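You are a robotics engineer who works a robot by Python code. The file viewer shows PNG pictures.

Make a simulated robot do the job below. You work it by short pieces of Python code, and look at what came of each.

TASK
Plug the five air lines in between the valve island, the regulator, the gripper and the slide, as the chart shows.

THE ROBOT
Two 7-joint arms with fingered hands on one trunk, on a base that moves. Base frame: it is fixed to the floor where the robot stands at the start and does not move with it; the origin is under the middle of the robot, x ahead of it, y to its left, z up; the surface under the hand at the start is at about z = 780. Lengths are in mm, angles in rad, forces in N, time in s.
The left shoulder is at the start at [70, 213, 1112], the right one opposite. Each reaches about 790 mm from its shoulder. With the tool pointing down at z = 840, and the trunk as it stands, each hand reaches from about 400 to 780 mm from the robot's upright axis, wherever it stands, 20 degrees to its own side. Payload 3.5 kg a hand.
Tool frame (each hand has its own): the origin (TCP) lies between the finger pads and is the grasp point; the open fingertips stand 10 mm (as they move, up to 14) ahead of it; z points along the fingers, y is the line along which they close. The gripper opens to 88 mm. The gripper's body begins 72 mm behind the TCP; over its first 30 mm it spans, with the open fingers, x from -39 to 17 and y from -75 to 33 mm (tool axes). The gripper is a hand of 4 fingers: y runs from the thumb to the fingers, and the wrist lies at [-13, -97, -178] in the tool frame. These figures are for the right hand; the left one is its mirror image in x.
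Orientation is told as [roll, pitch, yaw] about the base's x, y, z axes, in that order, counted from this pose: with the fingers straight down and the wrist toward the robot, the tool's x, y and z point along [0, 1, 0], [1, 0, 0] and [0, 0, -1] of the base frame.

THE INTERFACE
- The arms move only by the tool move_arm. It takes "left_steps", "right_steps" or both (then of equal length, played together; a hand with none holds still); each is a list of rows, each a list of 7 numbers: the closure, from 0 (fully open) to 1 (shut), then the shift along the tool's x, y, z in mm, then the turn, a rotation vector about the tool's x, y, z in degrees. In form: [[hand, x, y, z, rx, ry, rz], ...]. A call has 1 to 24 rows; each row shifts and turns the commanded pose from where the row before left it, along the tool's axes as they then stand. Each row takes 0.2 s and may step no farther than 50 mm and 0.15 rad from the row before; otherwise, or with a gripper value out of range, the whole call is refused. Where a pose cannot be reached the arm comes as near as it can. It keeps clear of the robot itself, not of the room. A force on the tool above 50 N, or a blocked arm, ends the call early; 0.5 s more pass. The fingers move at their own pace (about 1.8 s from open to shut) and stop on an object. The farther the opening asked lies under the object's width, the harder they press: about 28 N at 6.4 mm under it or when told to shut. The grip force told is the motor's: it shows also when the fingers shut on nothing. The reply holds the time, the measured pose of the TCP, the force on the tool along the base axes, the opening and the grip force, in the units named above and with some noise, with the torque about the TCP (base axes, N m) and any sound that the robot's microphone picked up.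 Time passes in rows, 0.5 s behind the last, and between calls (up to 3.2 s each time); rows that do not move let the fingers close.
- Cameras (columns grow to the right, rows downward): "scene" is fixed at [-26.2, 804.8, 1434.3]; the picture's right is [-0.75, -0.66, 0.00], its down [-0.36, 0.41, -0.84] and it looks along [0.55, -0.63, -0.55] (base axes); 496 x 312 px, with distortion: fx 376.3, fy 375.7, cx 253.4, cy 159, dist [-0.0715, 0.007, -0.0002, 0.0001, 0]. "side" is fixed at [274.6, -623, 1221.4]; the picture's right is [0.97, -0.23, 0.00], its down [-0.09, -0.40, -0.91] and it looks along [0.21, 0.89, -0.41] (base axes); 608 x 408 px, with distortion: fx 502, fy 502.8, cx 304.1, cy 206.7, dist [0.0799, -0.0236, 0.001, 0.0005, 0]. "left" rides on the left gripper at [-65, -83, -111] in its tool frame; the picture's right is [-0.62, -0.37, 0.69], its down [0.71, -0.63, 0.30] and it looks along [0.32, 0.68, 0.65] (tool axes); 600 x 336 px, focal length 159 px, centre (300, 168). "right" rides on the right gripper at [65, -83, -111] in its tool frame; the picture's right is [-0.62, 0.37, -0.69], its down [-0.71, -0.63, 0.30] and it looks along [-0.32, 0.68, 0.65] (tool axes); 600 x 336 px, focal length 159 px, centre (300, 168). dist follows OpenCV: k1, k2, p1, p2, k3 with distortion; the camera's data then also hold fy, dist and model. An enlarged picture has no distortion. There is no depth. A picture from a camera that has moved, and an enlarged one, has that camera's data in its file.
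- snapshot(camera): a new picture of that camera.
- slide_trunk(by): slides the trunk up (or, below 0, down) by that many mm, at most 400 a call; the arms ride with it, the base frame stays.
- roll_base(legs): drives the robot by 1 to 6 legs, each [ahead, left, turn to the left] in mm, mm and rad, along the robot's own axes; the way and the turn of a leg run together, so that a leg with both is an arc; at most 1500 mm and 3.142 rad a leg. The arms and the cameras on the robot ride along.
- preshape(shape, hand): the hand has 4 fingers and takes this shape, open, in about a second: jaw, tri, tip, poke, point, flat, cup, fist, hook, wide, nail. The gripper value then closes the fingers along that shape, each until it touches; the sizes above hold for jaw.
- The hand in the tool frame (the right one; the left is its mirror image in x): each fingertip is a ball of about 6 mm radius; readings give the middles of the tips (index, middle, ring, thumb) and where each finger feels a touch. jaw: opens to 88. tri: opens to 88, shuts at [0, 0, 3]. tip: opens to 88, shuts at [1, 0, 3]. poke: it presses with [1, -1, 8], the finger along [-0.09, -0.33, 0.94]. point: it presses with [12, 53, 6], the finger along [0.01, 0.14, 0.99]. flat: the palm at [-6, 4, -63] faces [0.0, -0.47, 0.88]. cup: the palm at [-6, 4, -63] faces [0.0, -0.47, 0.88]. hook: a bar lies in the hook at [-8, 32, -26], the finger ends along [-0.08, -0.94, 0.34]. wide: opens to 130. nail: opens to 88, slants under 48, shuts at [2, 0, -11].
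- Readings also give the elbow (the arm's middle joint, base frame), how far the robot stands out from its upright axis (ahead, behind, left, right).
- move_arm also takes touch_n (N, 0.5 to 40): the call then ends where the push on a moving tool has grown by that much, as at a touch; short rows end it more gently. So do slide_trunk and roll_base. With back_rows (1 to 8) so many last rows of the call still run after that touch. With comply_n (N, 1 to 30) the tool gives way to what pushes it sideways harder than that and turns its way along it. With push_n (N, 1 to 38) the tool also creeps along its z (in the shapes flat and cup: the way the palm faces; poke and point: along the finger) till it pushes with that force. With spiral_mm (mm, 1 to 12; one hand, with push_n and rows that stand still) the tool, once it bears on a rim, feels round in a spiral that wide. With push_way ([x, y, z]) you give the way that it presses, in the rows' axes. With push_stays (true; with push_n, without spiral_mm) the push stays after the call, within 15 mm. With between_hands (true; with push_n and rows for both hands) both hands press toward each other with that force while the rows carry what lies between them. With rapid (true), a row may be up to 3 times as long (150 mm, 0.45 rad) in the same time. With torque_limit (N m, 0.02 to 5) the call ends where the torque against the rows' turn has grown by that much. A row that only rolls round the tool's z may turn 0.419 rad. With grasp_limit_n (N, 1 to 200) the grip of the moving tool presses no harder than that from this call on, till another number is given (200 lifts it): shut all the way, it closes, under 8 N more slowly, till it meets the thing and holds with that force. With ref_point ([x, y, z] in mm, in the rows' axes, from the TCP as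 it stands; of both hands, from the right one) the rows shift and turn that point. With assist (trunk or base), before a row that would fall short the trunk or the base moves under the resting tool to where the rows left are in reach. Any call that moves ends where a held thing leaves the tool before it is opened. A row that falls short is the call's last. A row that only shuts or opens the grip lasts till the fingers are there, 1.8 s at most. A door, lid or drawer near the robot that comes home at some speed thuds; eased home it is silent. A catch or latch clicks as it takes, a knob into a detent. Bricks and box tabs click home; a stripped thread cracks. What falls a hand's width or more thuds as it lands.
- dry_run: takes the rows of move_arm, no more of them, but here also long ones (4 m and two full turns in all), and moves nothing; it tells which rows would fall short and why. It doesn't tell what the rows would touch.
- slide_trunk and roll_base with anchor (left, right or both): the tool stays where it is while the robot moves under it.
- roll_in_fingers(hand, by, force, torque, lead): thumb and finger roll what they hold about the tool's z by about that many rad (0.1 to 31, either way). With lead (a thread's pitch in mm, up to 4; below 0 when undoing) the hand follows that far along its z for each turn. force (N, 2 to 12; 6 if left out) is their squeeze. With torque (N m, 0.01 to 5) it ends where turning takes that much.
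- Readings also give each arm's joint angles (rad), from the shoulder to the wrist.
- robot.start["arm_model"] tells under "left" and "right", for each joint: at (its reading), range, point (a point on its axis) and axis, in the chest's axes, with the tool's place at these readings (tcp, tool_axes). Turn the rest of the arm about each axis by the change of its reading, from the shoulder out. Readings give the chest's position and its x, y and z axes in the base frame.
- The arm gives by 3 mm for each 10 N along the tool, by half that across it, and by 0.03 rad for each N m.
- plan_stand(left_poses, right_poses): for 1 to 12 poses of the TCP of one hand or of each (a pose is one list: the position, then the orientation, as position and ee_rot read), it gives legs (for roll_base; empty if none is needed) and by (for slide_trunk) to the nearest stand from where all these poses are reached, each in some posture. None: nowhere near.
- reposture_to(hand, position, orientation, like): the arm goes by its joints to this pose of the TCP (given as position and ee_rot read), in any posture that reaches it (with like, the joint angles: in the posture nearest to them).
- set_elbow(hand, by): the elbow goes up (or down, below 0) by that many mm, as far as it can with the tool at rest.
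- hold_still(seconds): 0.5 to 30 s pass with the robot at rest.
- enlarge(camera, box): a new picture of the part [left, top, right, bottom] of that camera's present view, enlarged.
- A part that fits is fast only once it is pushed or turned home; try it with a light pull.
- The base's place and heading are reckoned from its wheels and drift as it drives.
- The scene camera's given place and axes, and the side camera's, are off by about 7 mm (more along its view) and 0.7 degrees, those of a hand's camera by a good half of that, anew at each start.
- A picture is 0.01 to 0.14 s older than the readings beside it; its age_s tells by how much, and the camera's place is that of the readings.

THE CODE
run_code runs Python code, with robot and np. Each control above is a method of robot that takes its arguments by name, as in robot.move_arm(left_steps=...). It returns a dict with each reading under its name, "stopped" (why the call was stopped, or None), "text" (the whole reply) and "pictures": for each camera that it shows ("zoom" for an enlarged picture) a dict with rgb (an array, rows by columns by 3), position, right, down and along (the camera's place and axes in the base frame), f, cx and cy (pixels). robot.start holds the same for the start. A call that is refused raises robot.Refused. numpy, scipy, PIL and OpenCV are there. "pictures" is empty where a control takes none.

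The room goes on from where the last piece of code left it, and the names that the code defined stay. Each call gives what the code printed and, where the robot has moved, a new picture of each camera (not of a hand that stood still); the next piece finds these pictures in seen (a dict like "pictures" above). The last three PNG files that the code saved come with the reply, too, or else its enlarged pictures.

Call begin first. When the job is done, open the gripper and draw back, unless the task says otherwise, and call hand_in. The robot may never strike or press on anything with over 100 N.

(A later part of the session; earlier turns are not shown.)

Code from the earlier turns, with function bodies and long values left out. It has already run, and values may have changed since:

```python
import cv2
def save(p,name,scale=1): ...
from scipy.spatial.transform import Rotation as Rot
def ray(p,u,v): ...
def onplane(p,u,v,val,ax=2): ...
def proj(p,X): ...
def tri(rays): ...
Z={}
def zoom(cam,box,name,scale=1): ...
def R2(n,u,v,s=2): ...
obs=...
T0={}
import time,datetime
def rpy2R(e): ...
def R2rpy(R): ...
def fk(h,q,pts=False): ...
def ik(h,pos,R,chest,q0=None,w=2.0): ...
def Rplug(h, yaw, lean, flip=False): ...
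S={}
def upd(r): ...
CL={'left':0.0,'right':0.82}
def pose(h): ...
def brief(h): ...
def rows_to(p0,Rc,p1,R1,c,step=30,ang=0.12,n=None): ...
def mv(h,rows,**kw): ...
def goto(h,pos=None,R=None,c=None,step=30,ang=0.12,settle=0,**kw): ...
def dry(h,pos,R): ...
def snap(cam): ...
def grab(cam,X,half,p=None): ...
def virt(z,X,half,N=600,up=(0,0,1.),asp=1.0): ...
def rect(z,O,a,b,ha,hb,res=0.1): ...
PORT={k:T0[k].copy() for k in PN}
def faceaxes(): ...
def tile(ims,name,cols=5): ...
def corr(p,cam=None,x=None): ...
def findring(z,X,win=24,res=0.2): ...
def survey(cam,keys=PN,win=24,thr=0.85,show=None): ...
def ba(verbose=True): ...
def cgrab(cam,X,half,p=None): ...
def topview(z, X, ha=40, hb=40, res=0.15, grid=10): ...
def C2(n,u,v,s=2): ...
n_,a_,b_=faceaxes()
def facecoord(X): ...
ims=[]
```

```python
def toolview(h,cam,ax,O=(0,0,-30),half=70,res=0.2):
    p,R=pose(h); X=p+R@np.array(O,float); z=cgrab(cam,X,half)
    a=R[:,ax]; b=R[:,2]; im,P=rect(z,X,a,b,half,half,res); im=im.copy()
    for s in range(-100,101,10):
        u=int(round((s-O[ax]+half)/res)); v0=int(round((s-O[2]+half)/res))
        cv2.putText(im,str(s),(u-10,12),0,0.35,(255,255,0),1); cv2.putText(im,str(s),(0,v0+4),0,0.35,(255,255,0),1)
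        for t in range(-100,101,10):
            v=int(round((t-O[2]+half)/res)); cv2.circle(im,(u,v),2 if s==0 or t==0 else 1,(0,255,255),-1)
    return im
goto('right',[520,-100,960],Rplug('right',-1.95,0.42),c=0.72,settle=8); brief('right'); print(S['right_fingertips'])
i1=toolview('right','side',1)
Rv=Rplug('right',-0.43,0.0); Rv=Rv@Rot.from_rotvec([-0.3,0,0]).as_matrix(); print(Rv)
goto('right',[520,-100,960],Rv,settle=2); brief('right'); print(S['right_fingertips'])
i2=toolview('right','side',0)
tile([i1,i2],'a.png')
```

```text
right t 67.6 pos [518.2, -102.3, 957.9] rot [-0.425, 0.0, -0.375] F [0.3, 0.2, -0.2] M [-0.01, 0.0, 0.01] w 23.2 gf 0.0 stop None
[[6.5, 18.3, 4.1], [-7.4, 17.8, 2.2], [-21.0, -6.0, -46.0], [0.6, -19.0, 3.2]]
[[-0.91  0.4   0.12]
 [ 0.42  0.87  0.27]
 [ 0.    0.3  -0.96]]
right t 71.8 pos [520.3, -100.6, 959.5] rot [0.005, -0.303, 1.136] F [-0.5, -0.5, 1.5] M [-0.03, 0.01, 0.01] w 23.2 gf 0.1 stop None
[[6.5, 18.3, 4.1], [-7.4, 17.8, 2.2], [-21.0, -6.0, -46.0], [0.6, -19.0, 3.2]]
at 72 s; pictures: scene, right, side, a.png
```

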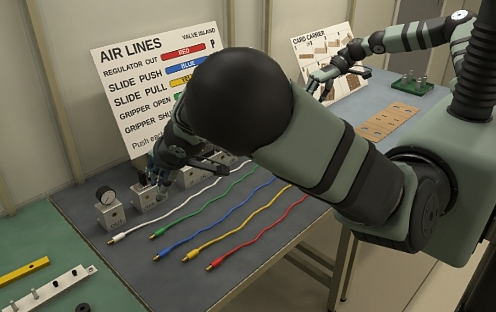

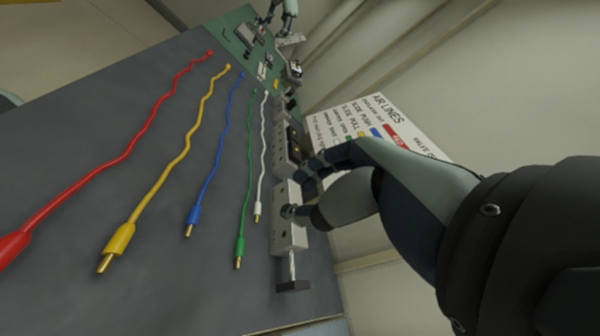

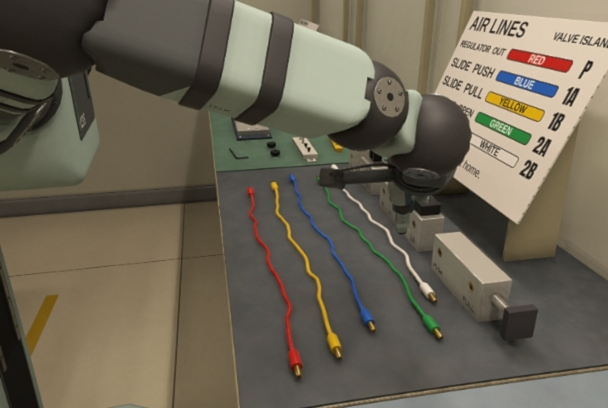

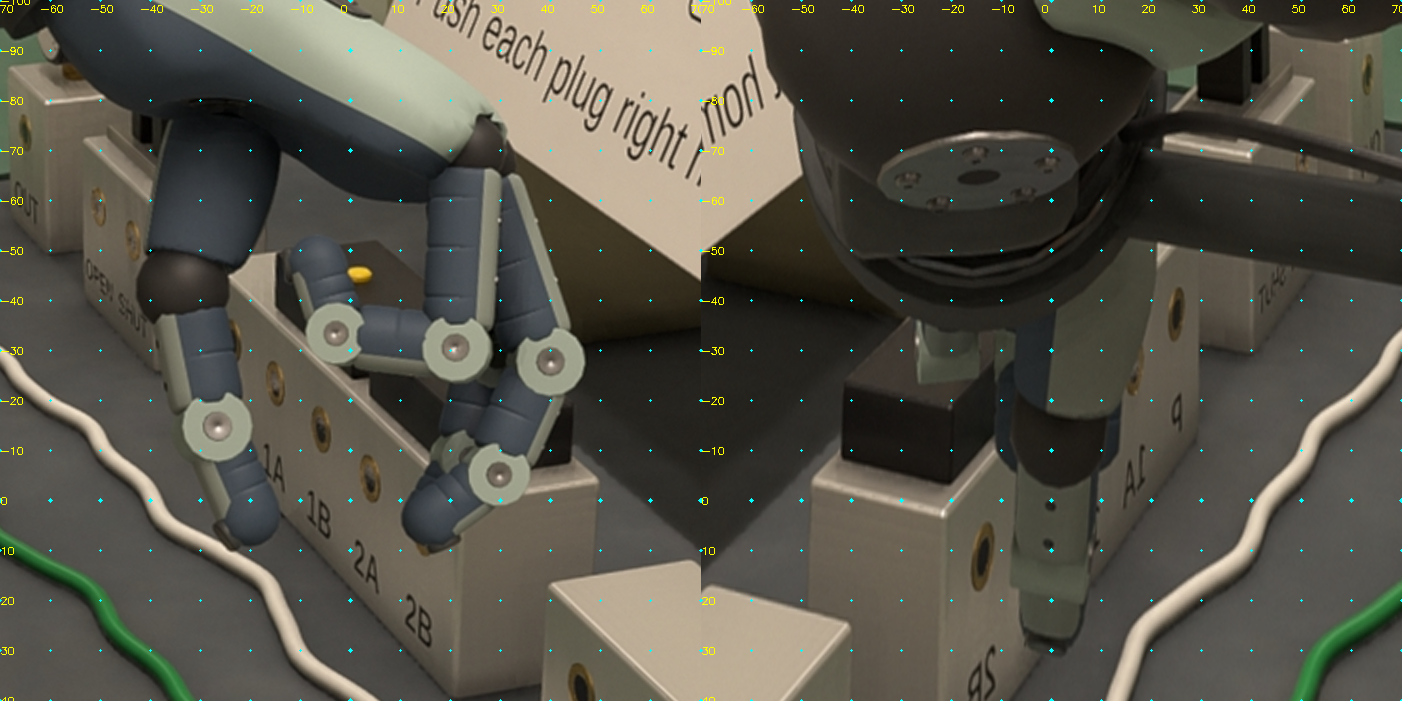

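```python
goto('right',[520,-100,960],Rplug('right',-1.95,0.42),c=0.0)
upd(robot.preshape(shape='tip',hand='right')); CL['right']=0
goto('right',[520,-100,960],Rplug('right',-1.95,0.42),c=0.75,settle=14); brief('right'); print(S['right_fingertips'])
upd(robot.hold_still(seconds=1)); print(S['right_fingertips'])
i1=toolview('right','side',1)
tile([i1],'a.png')
```

```text
right t 79.6 pos [519.5, -100.5, 959.7] rot [-0.419, -0.001, -0.378] F [-0.3, 0.1, 0.0] M [0.0, 0.03, -0.02] w 21.0 gf 0.0 stop None
[[1.5, 16.7, 3.4], [-6.5, -2.7, -40.2], [-21.0, -6.0, -46.0], [0.6, -17.9, 1.8]]
[[1.5, 16.7, 3.4], [-6.5, -2.7, -40.2], [-21.0, -6.0, -46.0], [0.6, -17.9, 1.8]]
at 81 s; pictures: scene, right, side, a.png
```

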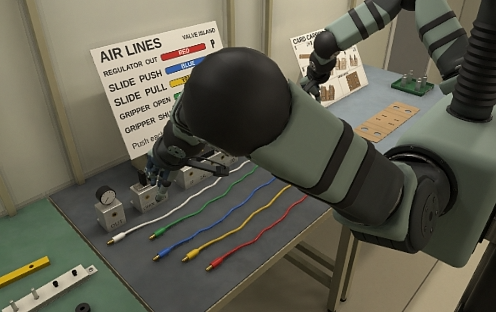

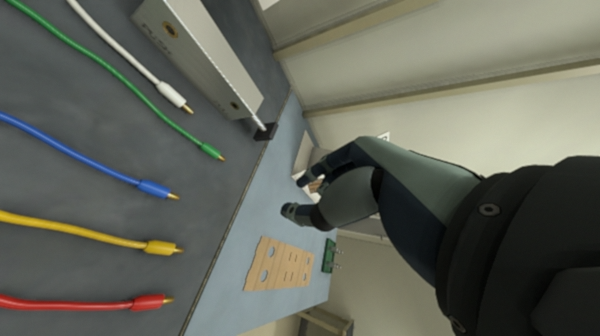

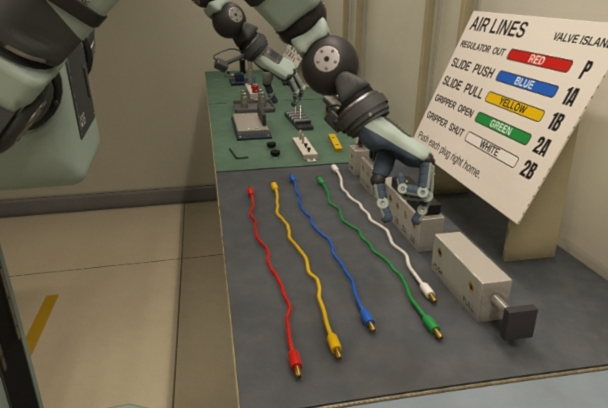

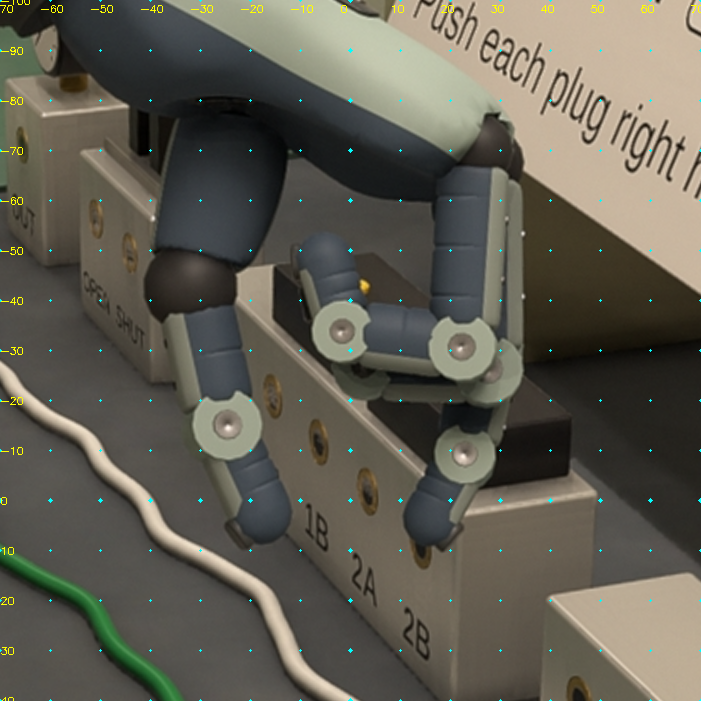

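```python
def fine(h,pos,R,tol=0.5,n=3,**kw):
    for i in range(n):
        p,Rc=pose(h); e=np.linalg.norm(p-pos); ea=Rot.from_matrix(Rc.T@R).magnitude()
        if e<tol and ea<0.008: break
        r=goto(h,pos,R,settle=1,**kw)
        if r['stopped']: return r
def multi(X,half,cams,name='a.png',N=500,cols=3):
    ims=[];vs={}
    for cam in cams:
        z=cgrab(cam,X,half*1.05)
        if z is None: continue
        v=virt(z,X,half,N); vs[cam]=v; im=v['rgb'].copy(); cv2.putText(im,cam,(5,15),0,0.5,(255,255,0),1); ims.append(im)
    tile(ims,name,cols); return vs
def hd(yaw): return np.array([np.cos(yaw),np.sin(yaw),0.])
yaw=-np.pi/2-0.04
Rg=Rot.from_rotvec(hd(yaw)*0.06).as_matrix()@Rplug('right',yaw,0.4); print(Rg[:,2])
G=np.array([608.2,-31.3,787.5])-17*hd(yaw)
tcp=G-Rg@np.array([1.0,-0.5,2.6])
goto('right',tcp+[-15,0,110],Rg); goto('right',tcp+[-2,0,25],Rg,step=15,touch_n=4); fine('right',tcp+[0,0,20],Rg); brief('right'); print(tcp)
V=multi(G+[0,0,15],50,['side','right','scene'])
```

```text
[ 0.04 -0.39 -0.92]
right t 87.7 pos [611.0, -15.6, 810.7] rot [-0.401, -0.061, -0.04] F [0.2, 0.7, -0.5] M [0.03, 0.04, 0.01] w 20.9 gf 0.0 stop None
[609.22 -14.24 790.31]
at 88 s; pictures: scene, right, side, a.png
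```

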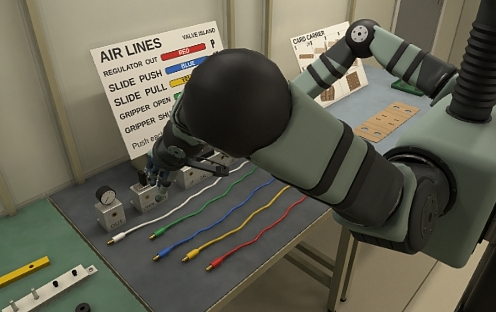

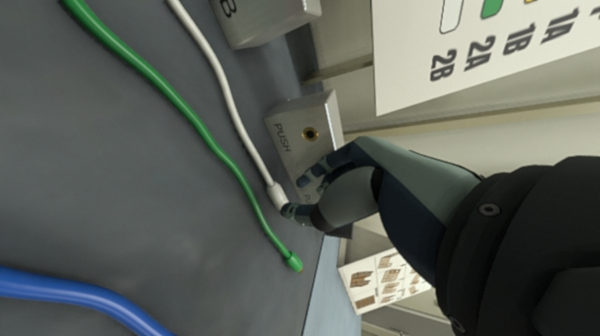

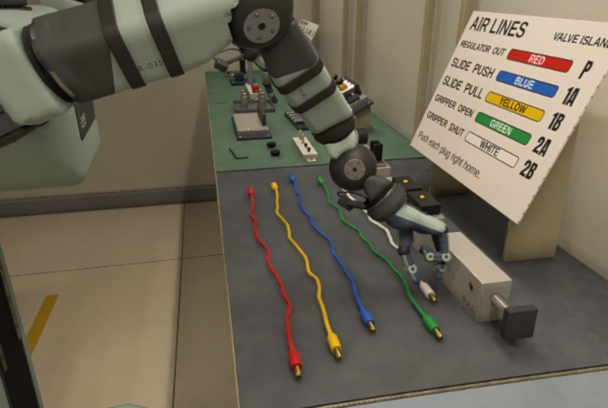

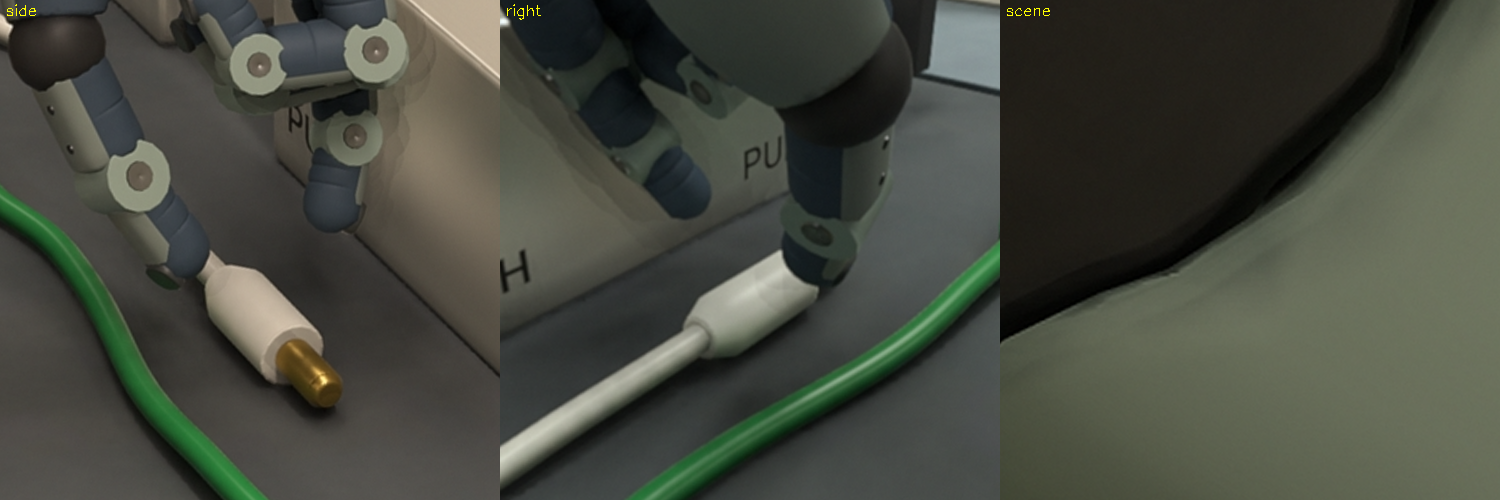

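```python
def shift(h,d,n=1,settle=1,c=None,**kw):
    p,R=pose(h); c=CL[h] if c is None else c
    s=R.T@np.array(d,float)/n
    return mv(h,[[c,*map(float,s),0,0,0]]*n+[[c,0,0,0,0,0,0]]*settle,**kw)
def st(h): print(S[h+'_position'],S[h+'_ee_rot'],S['chest position'],S['robot x, y, heading'],S[h+'_joint angles'])
for i in range(2): upd(robot.hold_still(seconds=0.5)); st('right')
for d in [[0,0,0],[-1,0,0],[-1,0,0],[-1,0,0],[-1,0,0],[-1,0,0],[1,0,0],[1,0,0],[1,0,0],[0,1,0],[0,1,0],[0,1,0],[0,-1,0],[0,0,1],[0,0,1],[0,0,-1],[0,0,-1]]:
    shift('right',d); print(d,end=' '); st('right')
```

```text
[611.1, -15.7, 810.7] [-0.401, -0.061, -0.04] [4.6, 196.9, 1110.8] [2.5, 197.2, 0.002] [1.958, 0.086, 0.478, 1.504, 0.796, 0.312, -0.232]
[611.1, -15.7, 810.7] [-0.401, -0.061, -0.04] [4.6, 196.9, 1110.8] [2.5, 197.2, 0.002] [1.958, 0.086, 0.478, 1.504, 0.796, 0.312, -0.232]
[0, 0, 0] [611.1, -15.7, 810.7] [-0.401, -0.061, -0.04] [4.6, 196.9, 1110.8] [2.5, 197.2, 0.002] [1.958, 0.084, 0.478, 1.504, 0.796, 0.312, -0.232]
[-1, 0, 0] [608.4, -15.7, 812.0] [-0.401, -0.062, -0.044] [4.6, 196.9, 1110.8] [2.5, 197.2, 0.002] [1.962, 0.086, 0.478, 1.513, 0.799, 0.318, -0.227]
[-1, 0, 0] [608.0, -16.2, 811.6] [-0.401, -0.062, -0.044] [4.6, 196.9, 1110.8] [2.5, 197.2, 0.002] [1.962, 0.086, 0.478, 1.515, 0.798, 0.319, -0.225]
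[-1, 0, 0] [607.0, -15.9, 810.8] [-0.402, -0.06, -0.043] [4.6, 196.9, 1110.8] [2.5, 197.2, 0.002] [1.963, 0.087, 0.478, 1.524, 0.801, 0.323, -0.22]
[-1, 0, 0] [607.2, -16.0, 811.0] [-0.402, -0.06, -0.043] [4.6, 196.9, 1110.8] [2.5, 197.2, 0.002] [1.963, 0.087, 0.478, 1.524, 0.801, 0.323, -0.22]
[-1, 0, 0] [604.8, -15.3, 811.0] [-0.402, -0.061, -0.045] [4.6, 196.9, 1110.8] [2.5, 197.2, 0.002] [1.963, 0.087, 0.48, 1.529, 0.803, 0.326, -0.216]
[1, 0, 0] [605.7, -14.9, 811.5] [-0.402, -0.061, -0.045] [4.5, 196.9, 1110.8] [2.5, 197.2, 0.002] [1.965, 0.086, 0.48, 1.525, 0.803, 0.323, -0.218]
[1, 0, 0] [606.0, -14.8, 811.6] [-0.401, -0.059, -0.041] [4.6, 196.9, 1110.8] [2.5, 197.2, 0.002] [1.965, 0.086, 0.48, 1.525, 0.803, 0.321, -0.22]
[1, 0, 0] [608.0, -15.2, 811.4] [-0.401, -0.059, -0.041] [4.7, 196.9, 1110.8] [2.5, 197.2, 0.002] [1.96, 0.084, 0.478, 1.513, 0.799, 0.318, -0.223]
[0, 1, 0] [609.6, -13.2, 810.7] [-0.402, -0.06, -0.042] [4.6, 197.0, 1110.8] [2.5, 197.2, 0.002] [1.958, 0.08, 0.48, 1.51, 0.801, 0.316, -0.222]
[0, 1, 0] [609.7, -13.1, 810.8] [-0.403, -0.059, -0.043] [4.6, 196.9, 1110.8] [2.5, 197.2, 0.002] [1.958, 0.079, 0.48, 1.508, 0.801, 0.314, -0.222]
[0, 1, 0] [607.9, -12.3, 809.9] [-0.403, -0.059, -0.043] [4.6, 196.9, 1110.8] [2.5, 197.2, 0.002] [1.957, 0.077, 0.482, 1.508, 0.805, 0.314, -0.218]
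[0, -1, 0] [607.8, -13.2, 810.3] [-0.401, -0.06, -0.038] [4.6, 196.9, 1110.8] [2.5, 197.2, 0.002] [1.957, 0.079, 0.48, 1.508, 0.801, 0.316, -0.222]
[0, 0, 1] [607.8, -13.4, 813.0] [-0.401, -0.06, -0.043] [4.6, 196.9, 1110.8] [2.5, 197.2, 0.002] [1.962, 0.08, 0.48, 1.511, 0.801, 0.314, -0.222]
[0, 0, 1] [607.9, -13.4, 813.3] [-0.401, -0.06, -0.043] [4.6, 196.9, 1110.8] [2.5, 197.2, 0.002] [1.962, 0.08, 0.48, 1.511, 0.801, 0.312, -0.222]
[0, 0, -1] [608.0, -13.3, 813.5] [-0.401, -0.06, -0.043] [4.6, 196.9, 1110.8] [2.5, 197.2, 0.002] [1.962, 0.08, 0.48, 1.511, 0.801, 0.312, -0.222]
[0, 0, -1] [607.4, -13.8, 809.7] [-0.402, -0.061, -0.04] [4.6, 196.9, 1110.8] [2.5, 197.2, 0.002] [1.958, 0.08, 0.478, 1.511, 0.801, 0.316, -0.222]
at 98 s; pictures: scene, side
```

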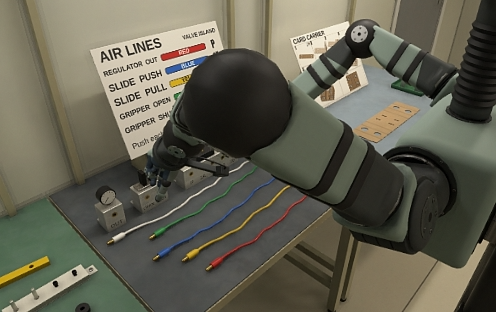

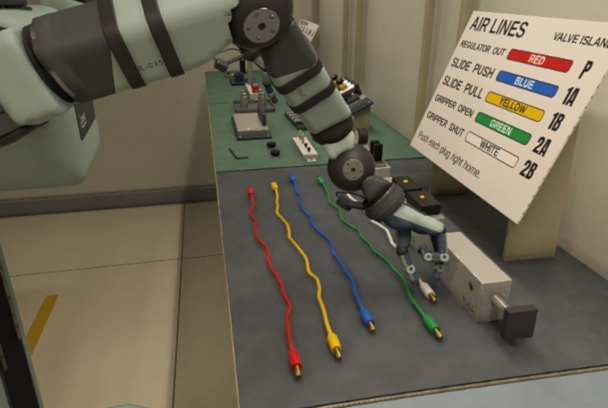

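```python
def fine(h,pos,R,tol=0.7,n=7,g=0.6,**kw):
    pos=np.array(pos,float)
    for i in range(n):
        p,Rc=pose(h); e=np.linalg.norm(p-pos); rv=Rot.from_matrix(Rc.T@R).as_rotvec(); ea=np.linalg.norm(rv)
        if e<tol and ea<0.01: break
        gg=1.0 if e>4 else g
        r=goto(h,p+gg*(pos-p),Rc@Rot.from_rotvec(rv*(1.0 if ea>0.02 else 0.5 if ea>0.007 else 0)).as_matrix(),settle=0,**kw)
        if r['stopped']: return r
def tips(h):
    p,R=pose(h); return p+np.array(S[h+'_fingertips'])@R.T
goto('right',tcp+[0,0,5],Rg,step=5,touch_n=3); brief('right')
fine('right',tcp+[0,0,3],Rg,touch_n=3); brief('right')
r=shift('right',[0,0,-6],n=6,settle=0,touch_n=2.5); print(r['text']); print(tips('right'))
V=multi(G+[0,0,10],40,['side','right'])
```

```text
right t 99.3 pos [609.5, -14.0, 796.2] rot [-0.397, -0.056, -0.042] F [0.2, 0.7, -0.5] M [-0.01, 0.02, 0.01] w 20.9 gf 0.0 stop None
right t 103.2 pos [609.8, -14.3, 792.4] rot [-0.4, -0.065, -0.043] F [0.1, 0.1, 0.3] M [0.01, -0.03, 0.04] w 20.9 gf 0.0 stop None
STOPPED: stopped in row 5 (right hand): the force on the tool changed by as much as was asked; the commanded pose now lies on the row's line, as far along as the tool got
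time: 104.7
left_position: [495.9, 502.3, 978.7]
left_ee_rot: [0.396, -0.002, -0.566]
left_wrist_force: [0.6, 0.2, -0.1]
left_moment: [-0.02, -0.01, 0.0]
left_grip_width: 35.6
left_grasp_force: 0.0
left_shape: tri
left_fingertips: [[-7.4, 23.9, 3.4], [6.7, 23.2, 3.2], [20.9, -5.7, -47.3], [0.2, -24.4, 2.6]]
left_joint angles: [2.836, 0.771, 0.194, 2.166, 0.485, 0.113, -1.211]
left_elbow: [162.7, 613.3, 1308.9]
right_position: [609.0, -13.5, 790.5]
right_ee_rot: [-0.4, -0.065, -0.043]
right_wrist_force: [0.8, 0.0, 1.2]
right_moment: [-0.03, -0.01, 0.03]
right_grip_width: 20.4
right_grasp_force: 0.2
right_shape: tip
right_fingertips: [[1.5, 16.7, 3.4], [-6.5, -2.7, -40.2], [-21.0, -6.0, -46.0], [0.3, -16.5, 3.7]]
right_touch: [-, -, -, [2.9, -19.0, 10.3]]
right_joint angles: [1.908, 0.068, 0.464, 1.478, 0.78, 0.339, -0.215]
right_elbow: [360.8, -23.8, 1182.5]
right joints allow a turn about the tool's z of: [0.873, -1.92]
trunk travel left (down, up): [-674.0, 166.0]
robot x, y, heading: [2.5, 197.2, 0.002]
stands out: [646.0, 265.0, 493.0, 283.0]
chest position: [4.3, 197.1, 1110.8]
chest axes: [[1.0, -0.0019, -0.003], [0.0019, 1.0, -0.0011], [0.003, 0.0011, 1.0]]
stopped in row 5 (right hand): the force on the tool changed by as much as was asked; the commanded pose now lies on the row's line, as far along as the tool got
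[[625.89 -14.17 787.88]
 [604.16  -3.61 829.8 ]
 [599.68 -14.53 840.55]
 [592.73 -13.97 785.91]]
at 105 s; pictures: scene, right, side, a.png
```

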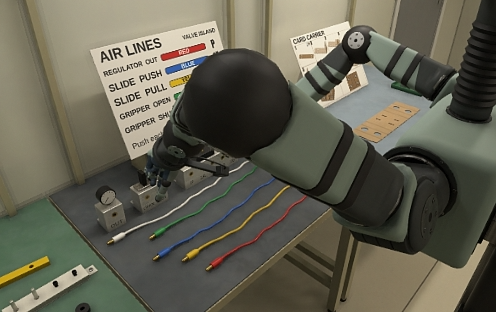

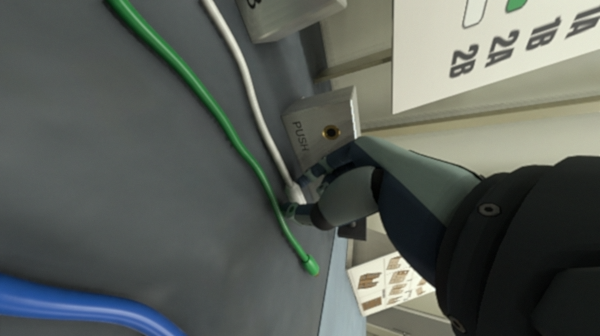

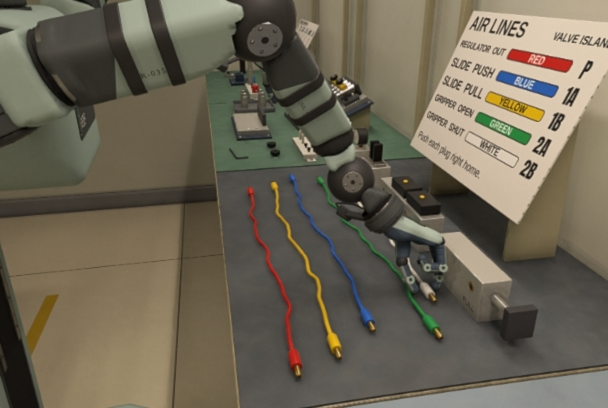

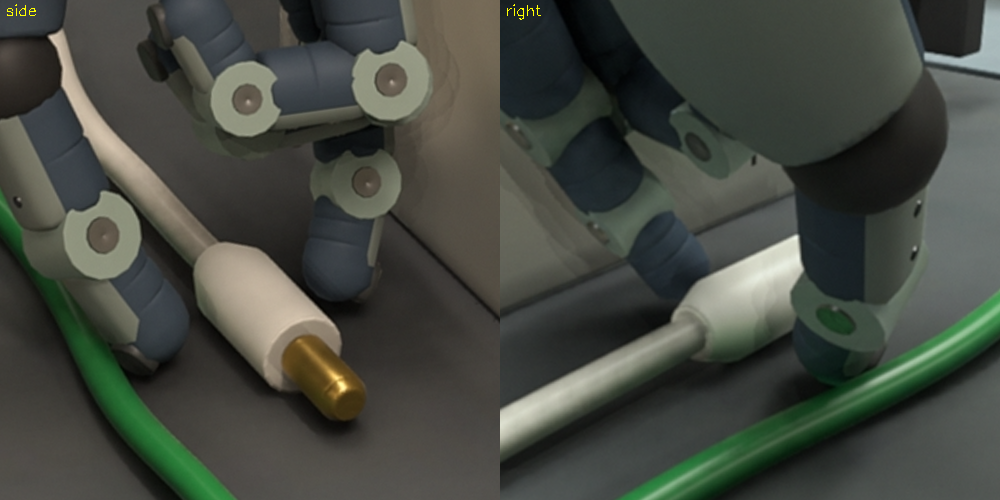

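```python
def fing(h): print('  tips',S[h+'_fingertips'],'touch',S.get(h+'_touch'))
shift('right',[0,0,0.8],settle=0)
mv('right',[[0.8,0,0,0,0,0,0]]*2+[[0.85,0,0,0,0,0,0]]*2+[[1,0,0,0,0,0,0]]*4,grasp_limit_n=20); brief('right'); fing('right')
V=multi(G+[0,0,10],40,['side','right'],'b.png')
shift('right',[-3,0,15],n=4,settle=2); brief('right'); fing('right')
V=multi(G+[0,0,20],40,['side','right'],'c.png')
```

```text
right t 107.4 pos [609.4, -15.3, 794.8] rot [-0.399, -0.066, -0.042] F [-0.1, -0.1, 4.8] M [-0.01, 0.04, -0.02] w 10.9 gf 4.7 stop None
  tips [[1.6, 5.3, 3.0], [-7.0, -3.2, -46.0], [-21.7, -5.3, -52.7], [-3.8, -6.7, 1.4]] touch [[0.7, 3.2, 4.8], None, None, [-2.4, -5.2, 3.3]]
STOPPED: stopped in row 5 (right hand): the held thing left the tool; the commanded pose is now the measured one
right t 108.7 pos [605.9, -16.3, 801.7] rot [-0.397, -0.064, -0.042] F [0.4, -0.3, 0.1] M [0.01, 0.0, 0.0] w 0.2 gf 5.6 stop stopped in row 5 (right hand): the held thing left the tool; the commanded pose is now the measured one
  tips [[1.2, 4.9, 3.0], [-6.8, -2.8, -39.8], [-21.6, -6.0, -46.9], [0.1, -6.7, 1.9]] touch [[0.7, 3.2, 4.8], None, None, [-2.4, -5.2, 3.3]]
at 109 s; pictures: scene, right, side, b.png, c.png
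```

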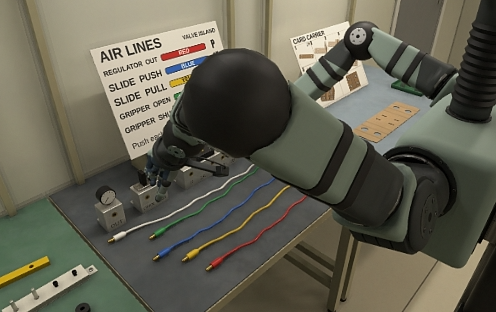

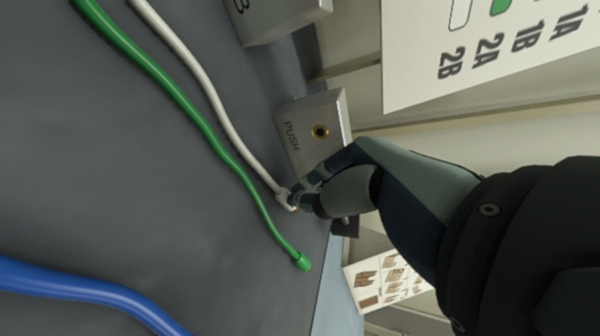

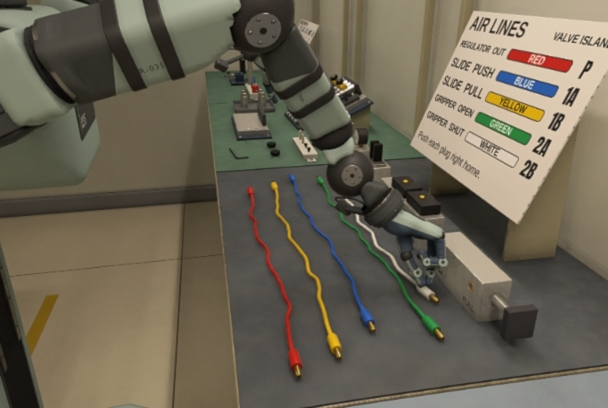

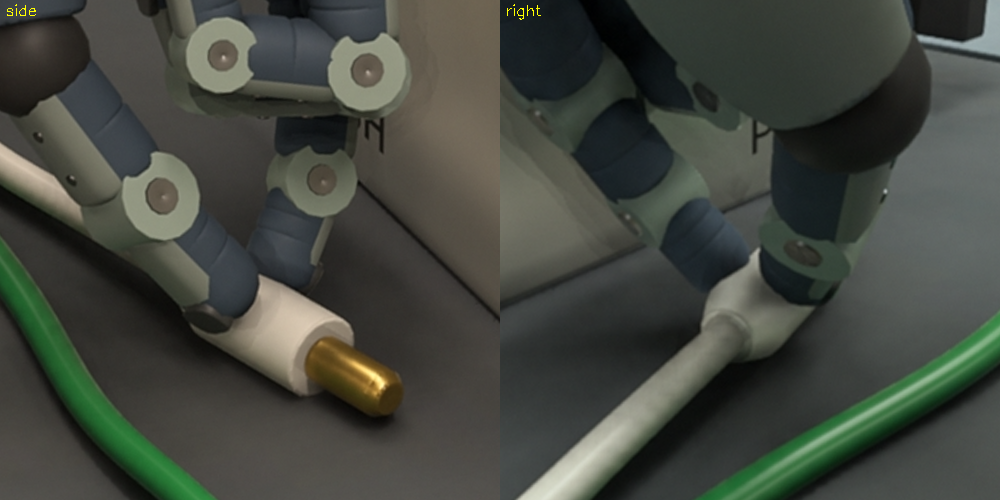

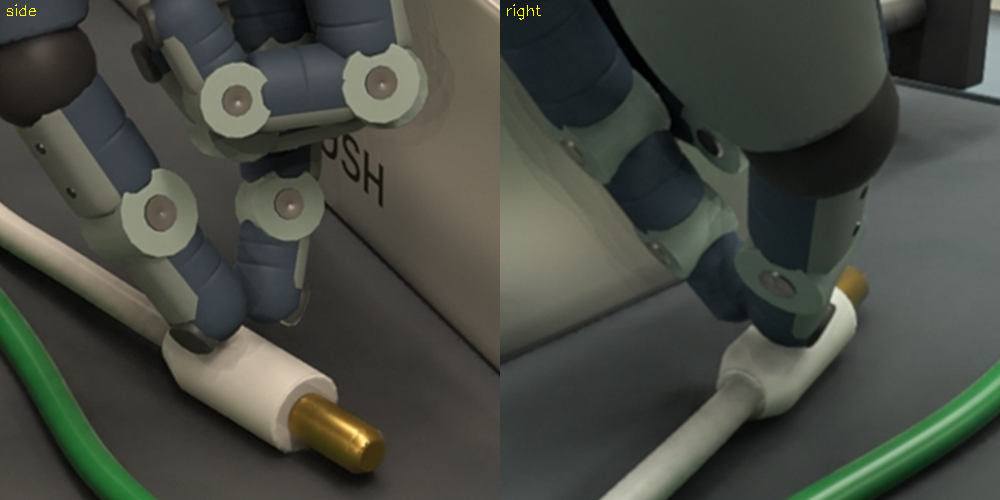

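```python
shift('right',[-10,0,40],n=3,settle=0,c=1.0)
goto('right',[540,-40,900],Rplug('right',-1.61,0.35),c=0.72,settle=4); fing('right')
def t_(c,n=1,**kw):
    mv('right',[[c,0,0,0,0,0,0]]*n,**kw); f=S['right_fingertips']; print(c,n,'t',S['time'],'w',S['right_grip_width'],'gf',S['right_grasp_force'],f[0],f[1],f[3])
for c,n in [(0.75,2),(0.8,1),(0.8,1),(0.8,3),(0.85,1),(0.85,1),(0.85,3),(0.9,1),(0.9,3),(0.95,1),(0.95,3),(1,3),(0.72,3)]: t_(c,n)
mv('right',[[0.5,0,0,0,0,0,0]]); upd(robot.preshape(shape='tri',hand='right')); print('tri')
for c,n in [(0.72,1),(0.72,1),(0.72,3),(0.8,1),(0.8,1),(0.8,3),(0.85,1),(0.85,1),(0.85,3),(0.9,1),(0.9,3),(0.95,1),(0.95,3),(1,3),(0.72,3)]: t_(c,n)
```

```text
tips [[0.0, 18.1, 3.2], [-6.7, -2.5, -39.9], [-21.3, -5.5, -46.0], [-0.1, -19.2, 3.3]] touch [[0.7, 3.2, 4.8], None, None, [-2.4, -5.2, 3.3]]
0.75 2 t 112.1 w 22.8 gf 0.1 [-0.5, 16.9, 2.8] [-6.7, -2.5, -39.9] [-0.7, -17.4, 2.9]
0.8 1 t 112.8 w 19.2 gf 0.0 [0.1, 15.2, 2.7] [-6.7, -2.5, -39.9] [0.8, -14.8, 1.9]
0.8 1 t 113.1 w 20.0 gf 0.1 [0.1, 15.2, 2.7] [-6.7, -2.5, -39.9] [0.8, -14.8, 1.9]
0.8 3 t 113.8 w 20.0 gf 0.0 [0.1, 15.2, 2.7] [-6.7, -2.5, -39.9] [0.8, -14.8, 1.9]
0.85 1 t 114.9 w 13.1 gf 0.1 [1.2, 10.7, 3.3] [-8.1, -3.0, -39.7] [-0.3, -11.8, 2.0]
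0.85 1 t 115.2 w 13.9 gf 0.0 [1.1, 12.1, 2.5] [-6.7, -3.3, -39.2] [-0.6, -13.0, 1.5]
0.85 3 t 115.9 w 14.1 gf 0.0 [1.1, 12.1, 2.5] [-6.7, -3.3, -39.2] [-0.5, -13.7, 2.0]
0.9 1 t 117.0 w 7.5 gf 0.1 [1.0, 8.8, 2.8] [-7.0, -2.7, -39.5] [1.0, -9.2, 2.1]
0.9 3 t 117.7 w 7.1 gf 0.0 [1.2, 10.1, 2.7] [-7.0, -2.7, -39.5] [-0.4, -10.2, 2.6]
0.95 1 t 118.4 w 4.4 gf 0.0 [0.3, 8.8, 2.9] [-7.1, -3.1, -38.8] [0.5, -8.3, 3.3]
0.95 3 t 119.1 w 3.0 gf 0.1 [1.0, 7.8, 2.5] [-7.1, -3.1, -38.8] [0.5, -8.3, 3.3]
1 3 t 120.2 w 0.0 gf 19.8 [2.1, -6.0, 0.5] [-7.6, -2.6, -43.8] [-5.0, 3.5, -1.1]
0.72 3 t 121.8 w 22.9 gf 0.1 [0.0, 18.3, 3.6] [-7.0, -3.1, -39.3] [0.0, -19.2, 2.4]
tri
0.72 1 t 125.6 w 23.2 gf 0.2 [6.7, 16.2, 2.7] [-8.7, 17.7, 3.2] [0.0, -18.0, 2.5]
0.72 1 t 125.9 w 25.3 gf 0.0 [6.6, 18.3, 2.5] [-8.0, 18.5, 2.4] [0.1, -18.5, 2.2]
0.72 3 t 126.6 w 25.8 gf 0.0 [6.6, 18.3, 2.5] [-8.0, 18.5, 2.4] [0.1, -18.5, 2.2]
0.8 1 t 127.9 w 17.7 gf 0.0 [8.2, 14.5, 2.8] [-8.6, 14.5, 3.4] [0.0, -14.4, 2.4]
0.8 1 t 128.3 w 17.1 gf 0.1 [8.2, 14.5, 2.8] [-8.6, 14.5, 3.4] [-0.3, -14.8, 3.5]
0.8 3 t 129.0 w 17.1 gf 0.0 [8.2, 14.5, 2.8] [-8.6, 14.5, 3.4] [-0.3, -14.8, 3.5]
0.85 1 t 129.9 w 15.4 gf 0.1 [6.1, 11.2, 2.9] [-6.9, 12.3, 2.4] [1.1, -10.2, 0.4]
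0.85 1 t 130.3 w 13.3 gf 0.0 [7.9, 13.2, 2.7] [-6.9, 12.3, 2.4] [0.1, -13.1, 2.9]
0.85 3 t 131.0 w 13.3 gf 0.1 [7.9, 13.2, 2.7] [-6.9, 12.3, 2.4] [0.1, -13.1, 2.9]
0.9 1 t 131.9 w 9.5 gf 0.1 [6.8, 7.1, 2.9] [-6.9, 7.8, 2.0] [1.0, -4.0, -0.4]
0.9 3 t 132.7 w 6.8 gf 0.0 [6.6, 10.1, 3.0] [-7.1, 10.3, 4.2] [0.2, -10.7, 3.7]
0.95 1 t 133.4 w 6.1 gf 0.1 [6.8, 6.3, 1.4] [-6.6, 5.9, 1.3] [0.6, -2.1, 0.2]
0.95 3 t 134.2 w 4.4 gf 0.0 [6.9, 8.2, 4.1] [-6.5, 7.4, 2.1] [0.1, -9.2, 2.0]
1 3 t 135.5 w 0.3 gf 20.4 [7.3, -2.7, 1.1] [-8.9, -5.1, -2.4] [1.0, 7.6, -2.3]
0.72 3 t 137.1 w 25.2 gf 0.0 [6.8, 17.8, 3.3] [-6.8, 17.7, 2.8] [-0.3, -19.0, 1.8]
at 137 s; pictures: scene, right, side
```

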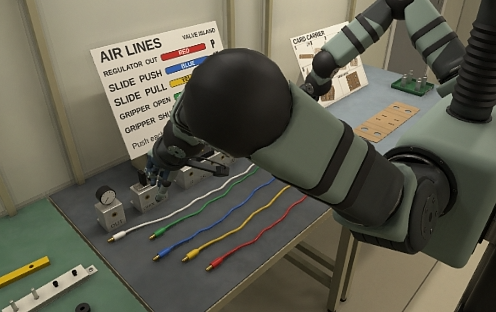

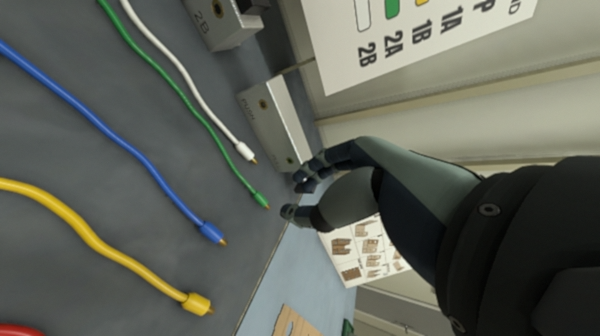

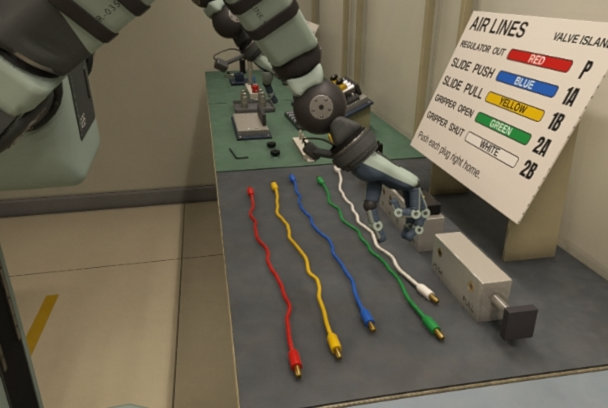

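```python
def overview(cams,X=(500,200,783),ha=420,hb=190,res=0.6,name='a.png'):
    ims=[]
    for cam in cams:
        p=corr(snap(cam),cam); ims.append(topview(p,np.array(X,float),ha,hb,res,grid=50))
    tile(ims,name,1)
overview(['side','scene'])
X=np.array([590,-50,787.]); ims=[topview(cgrab(c,X,90),X,90,50,0.2) for c in ['right','side']]; tile(ims,'b.png',1)
```

```text
at 137 s; pictures: a.png, b.png
```

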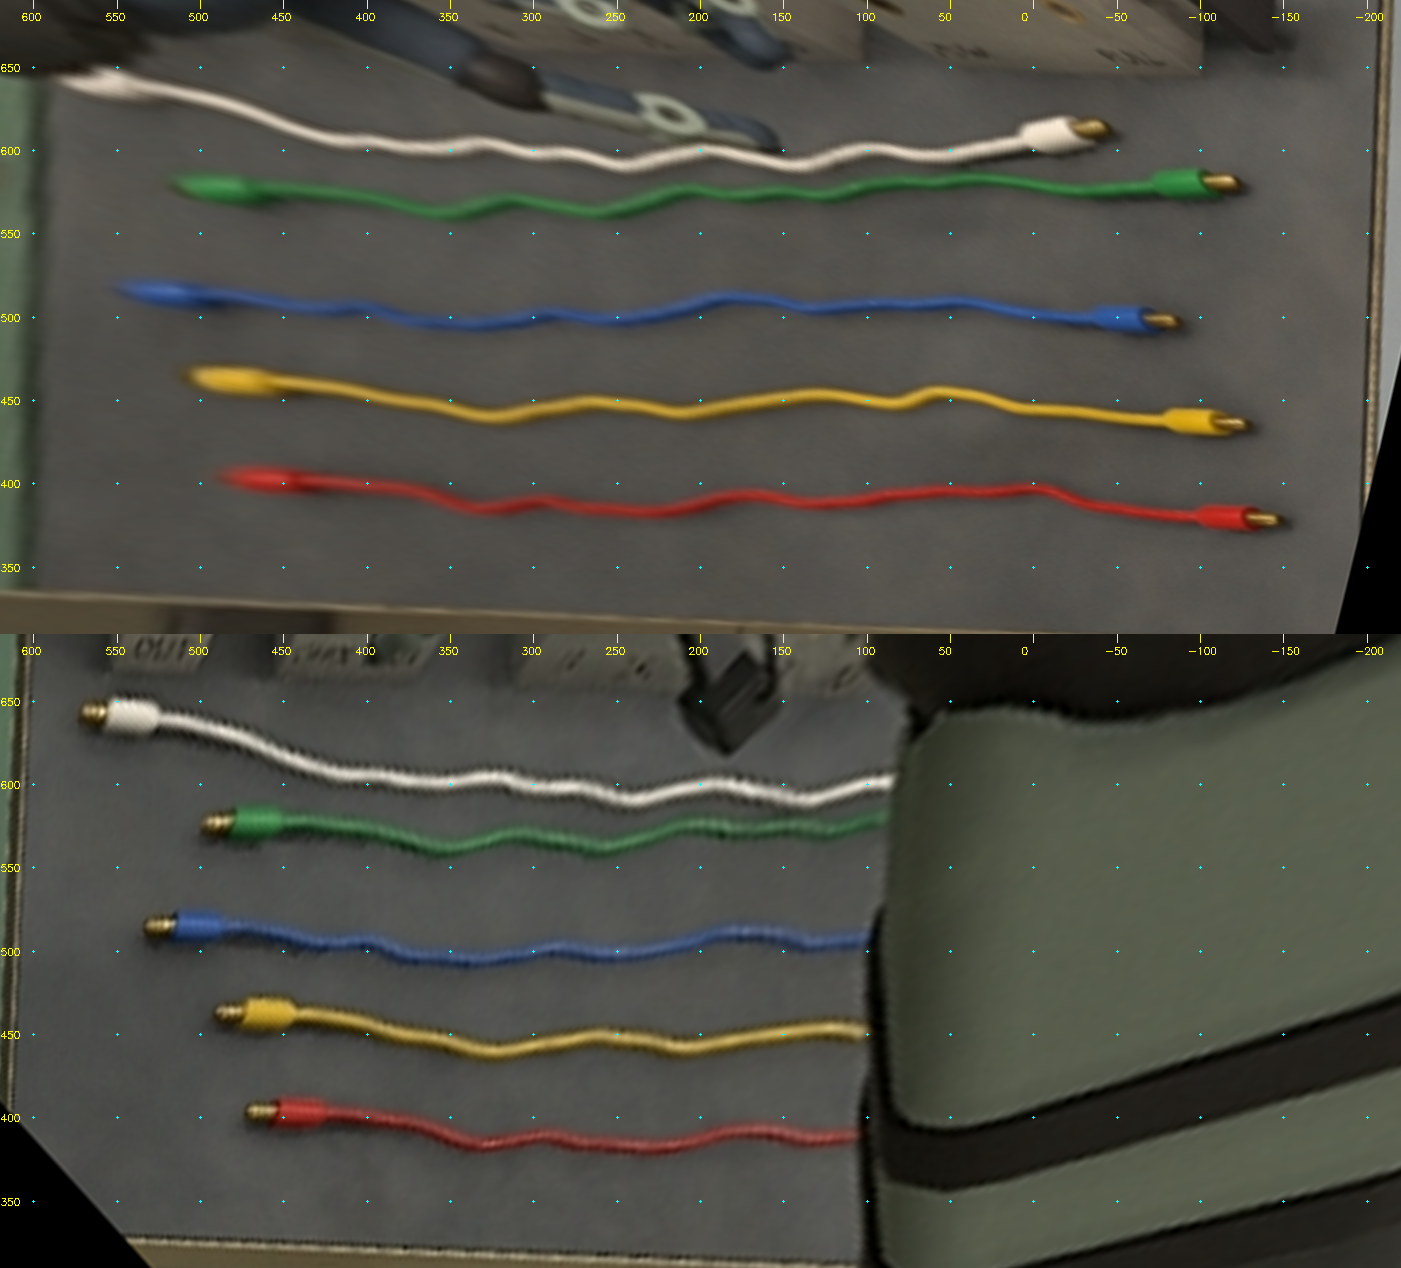

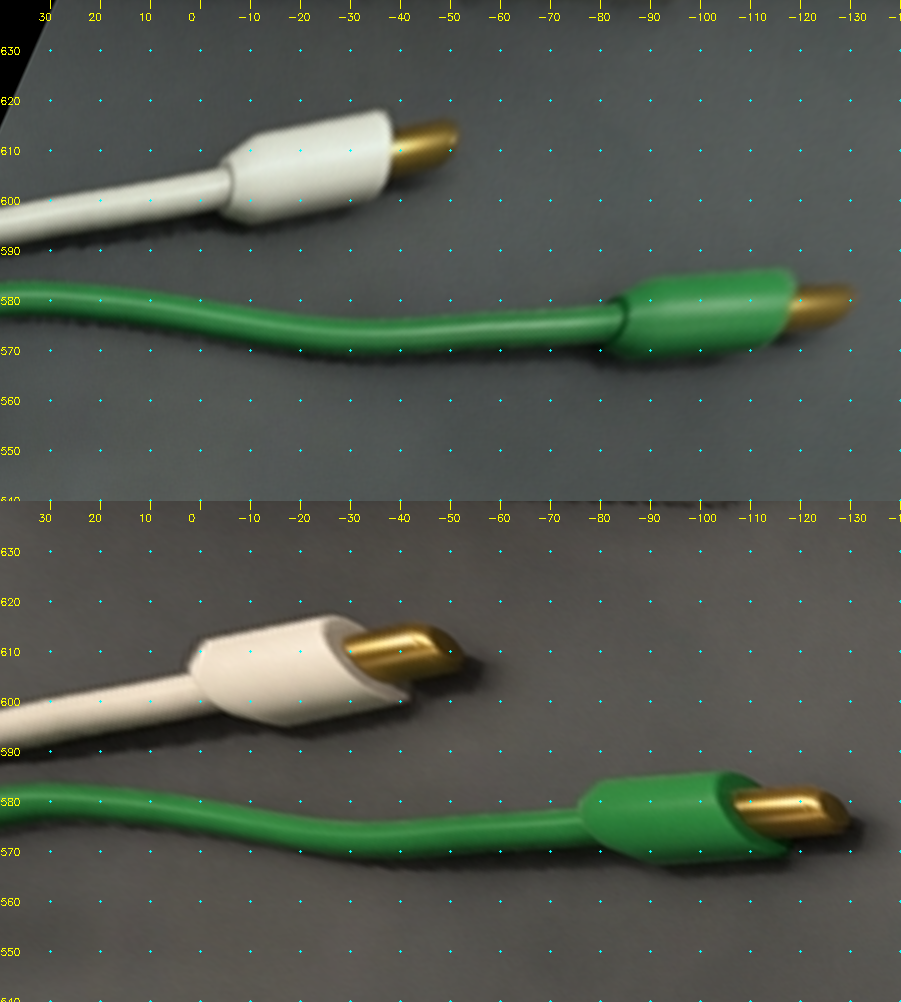

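```python
from scipy.optimize import minimize
from scipy.ndimage import map_coordinates
def pdir(yaw,pitch): return np.array([np.cos(yaw)*np.cos(pitch),np.sin(yaw)*np.cos(pitch),np.sin(pitch)])
SLV=[(0,7.0),(-24,7.0),(-30,4.6)]; PIN=[(0,4.0),(14.3,4.0),(16,2.7)]
th_=np.linspace(0,2*np.pi,48,endpoint=False)
def hull(v,x,prof):
    d=pdir(x[3],x[4]); a=np.cross(d,[0,0,1.]);a/=np.linalg.norm(a); b=np.cross(d,a)
    ring=np.cos(th_)[:,None]*a+np.sin(th_)[:,None]*b
    P=np.concatenate([x[:3]+s*d+r*ring for s,r in prof]); uv=proj(v,P)
    idx=cv2.convexHull(uv.astype(np.float32),returnPoints=False)[:,0]; return uv[idx]
def resamp(H,n=90):
    Hc=np.r_[H,H[:1]]; L=np.r_[0,np.cumsum(np.linalg.norm(np.diff(Hc,axis=0),axis=1))]; t=np.linspace(0,L[-1],n,endpoint=False)
    f=lambda t:np.c_[np.interp(t%L[-1],L,Hc[:,0]),np.interp(t%L[-1],L,Hc[:,1])]
    p=f(t); tg=f(t+2)-f(t-2); tg/=np.linalg.norm(tg,axis=1)[:,None]+1e-9; nr=np.c_[tg[:,1],-tg[:,0]]
    if ((p-p.mean(0))*nr).sum()<0: nr=-nr
    return p,nr
def sig(x): return 1/(1+np.exp(-x))
def masks(im,col):
    f=cv2.GaussianBlur(im.astype(np.float32),(0,0),1.0); R,G_,B=f[...,0],f[...,1],f[...,2]; T=R+G_+B+20
    br=sig(((R-B)/T-0.16)*40)*sig((G_/(R+5)-0.55)*25)*sig((1.05-G_/(R+1))*25)
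    if col=='r': m=sig(((R-G_)/T-0.25)*25)
    if col=='g': m=sig(((G_-R)/T-0.16)*35)*sig(((G_-B)/T-0.1)*35)
    if col=='b': m=sig(((B-R)/T-0.24)*35)*sig((B-70)/8)
    if col=='y': m=br
    if col=='w': m=sig((np.minimum(np.minimum(R,G_),B)-125)/10)
    return m,br
def fitplug(vs,col,x0,free=(0,1,2,3,4),scales=(2.5,1.0,0.4),prior=None):
    x=np.array(x0,float); free=list(free); sc=np.array([1,1,1,0.05,0.05])
    ms=[masks(v['rgb'],col) for v in vs]; mmpx=[np.linalg.norm(x[:3]-v['position'])/v['f'] for v in vs]
    for s in scales:
        bl=[[cv2.GaussianBlur(m,(0,0),s/k*0.7) for m in mm] for mm,k in zip(ms,mmpx)]
        def cost(y):
            xx=x.copy(); xx[free]+=y*sc[free]; t=0
            for v,b,k in zip(vs,bl,mmpx):
                for prof,m,w in((SLV,b[0],1.0),(PIN,b[1],0.8)):
                    p,n=resamp(hull(v,xx,prof)); d=s/k
                    t+=w*np.mean(map_coordinates(m,((p-d*n)-.5).T[::-1],order=1)-map_coordinates(m,((p+d*n)-.5).T[::-1],order=1))
            return -t+(prior(xx) if prior else 0)
        n=len(free); r=minimize(cost,np.zeros(n),method='Nelder-Mead',options=dict(initial_simplex=np.r_[np.zeros((1,n)),np.eye(n)*s],xatol=0.02,fatol=1e-4,maxfev=500))
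        x[free]+=r.x*sc[free]
    return x,-r.fun/len(vs)
def overlay(v,x=None,h=None,port=None):
    im=v['rgb'].copy()
    if x is not None:
        for prof in(SLV,PIN): cv2.polylines(im,[np.round((hull(v,np.array(x,float),prof)-.5)*16).astype(np.int32)],True,(255,0,255),1,cv2.LINE_AA,4)
    if h:
        for t in tips(h)[[0,1,3]]:
            u=proj(v,t); cv2.circle(im,(int(u[0]),int(u[1])),2,(0,255,255),-1)
    if port is not None:
        n,a,b=faceaxes()
        for r in (4.5,7.5):
            uv=proj(v,PORT[port]+r*(np.cos(th_)[:,None]*a+np.sin(th_)[:,None]*b)); cv2.polylines(im,[np.round((uv-.5)*16).astype(np.int32)],True,(0,255,0),1,cv2.LINE_AA,4)
    cv2.putText(im,str(v.get('cam')),(5,15),0,0.5,(255,255,0),1); return im
def views(X,half,cams,N=440):
    out=[]
    for cam in cams:
        z=cgrab(cam,X,half*1.05)
        if z is not None: out.append(virt(z,X,half,N))
    return out
PL={'wL':[641,561,787,1.53,0],'gL':[573.4,484.5,787,1.53,0],'bL':[511.6,519.3,787,1.53,0],'yL':[459.9,477.5,787,1.53,0],'rL':[401.1,458.2,787,1.53,0],
    'wR':[609,-35,787,-1.36,0],'gR':[578,-114,787,-1.53,0],'bR':[495.4,-76,787,-1.61,0],'yR':[434.2,-118,787,-1.61,0],'rR':[377.2,-137.8,787,-1.61,0]}
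PL={k:np.array(v,float) for k,v in PL.items()}
def locate(k,cams,free=(0,1,3),half=36,scales=(2.5,1.0,0.4),h=None,port=None):
    x=PL[k]; vs=views(x[:3]-7*pdir(x[3],x[4]),half,cams); x,s=fitplug(vs,k[0],x,free,scales); PL[k]=x
    print(k,x[:3],np.round(x[3:],3),'score',round(s,2)); return [overlay(v,x,h,port) for v in vs]
t0=time.time()
ims=locate('wR',['right','side'])+locate('gR',['right','side'])+locate('yR',['right','side'])+locate('wL',['left','scene'])
tile(ims,'a.png',4); print(time.time()-t0)
```

```text
wR [608.37 -33.79 787.  ] [-1.38  0.  ] score 0.69
code23:18: RuntimeWarning: overflow encountered in exp
  def sig(x): return 1/(1+np.exp(-x))
gR [ 577.51 -111.57  787.  ] [-1.5  0. ] score 0.83
yR [ 434.63 -117.57  787.  ] [-1.61  0.  ] score 0.69
wL [637.74 557.82 787.  ] [1.47 0.  ] score 0.71
22.797239303588867
at 137 s; pictures: a.png
```

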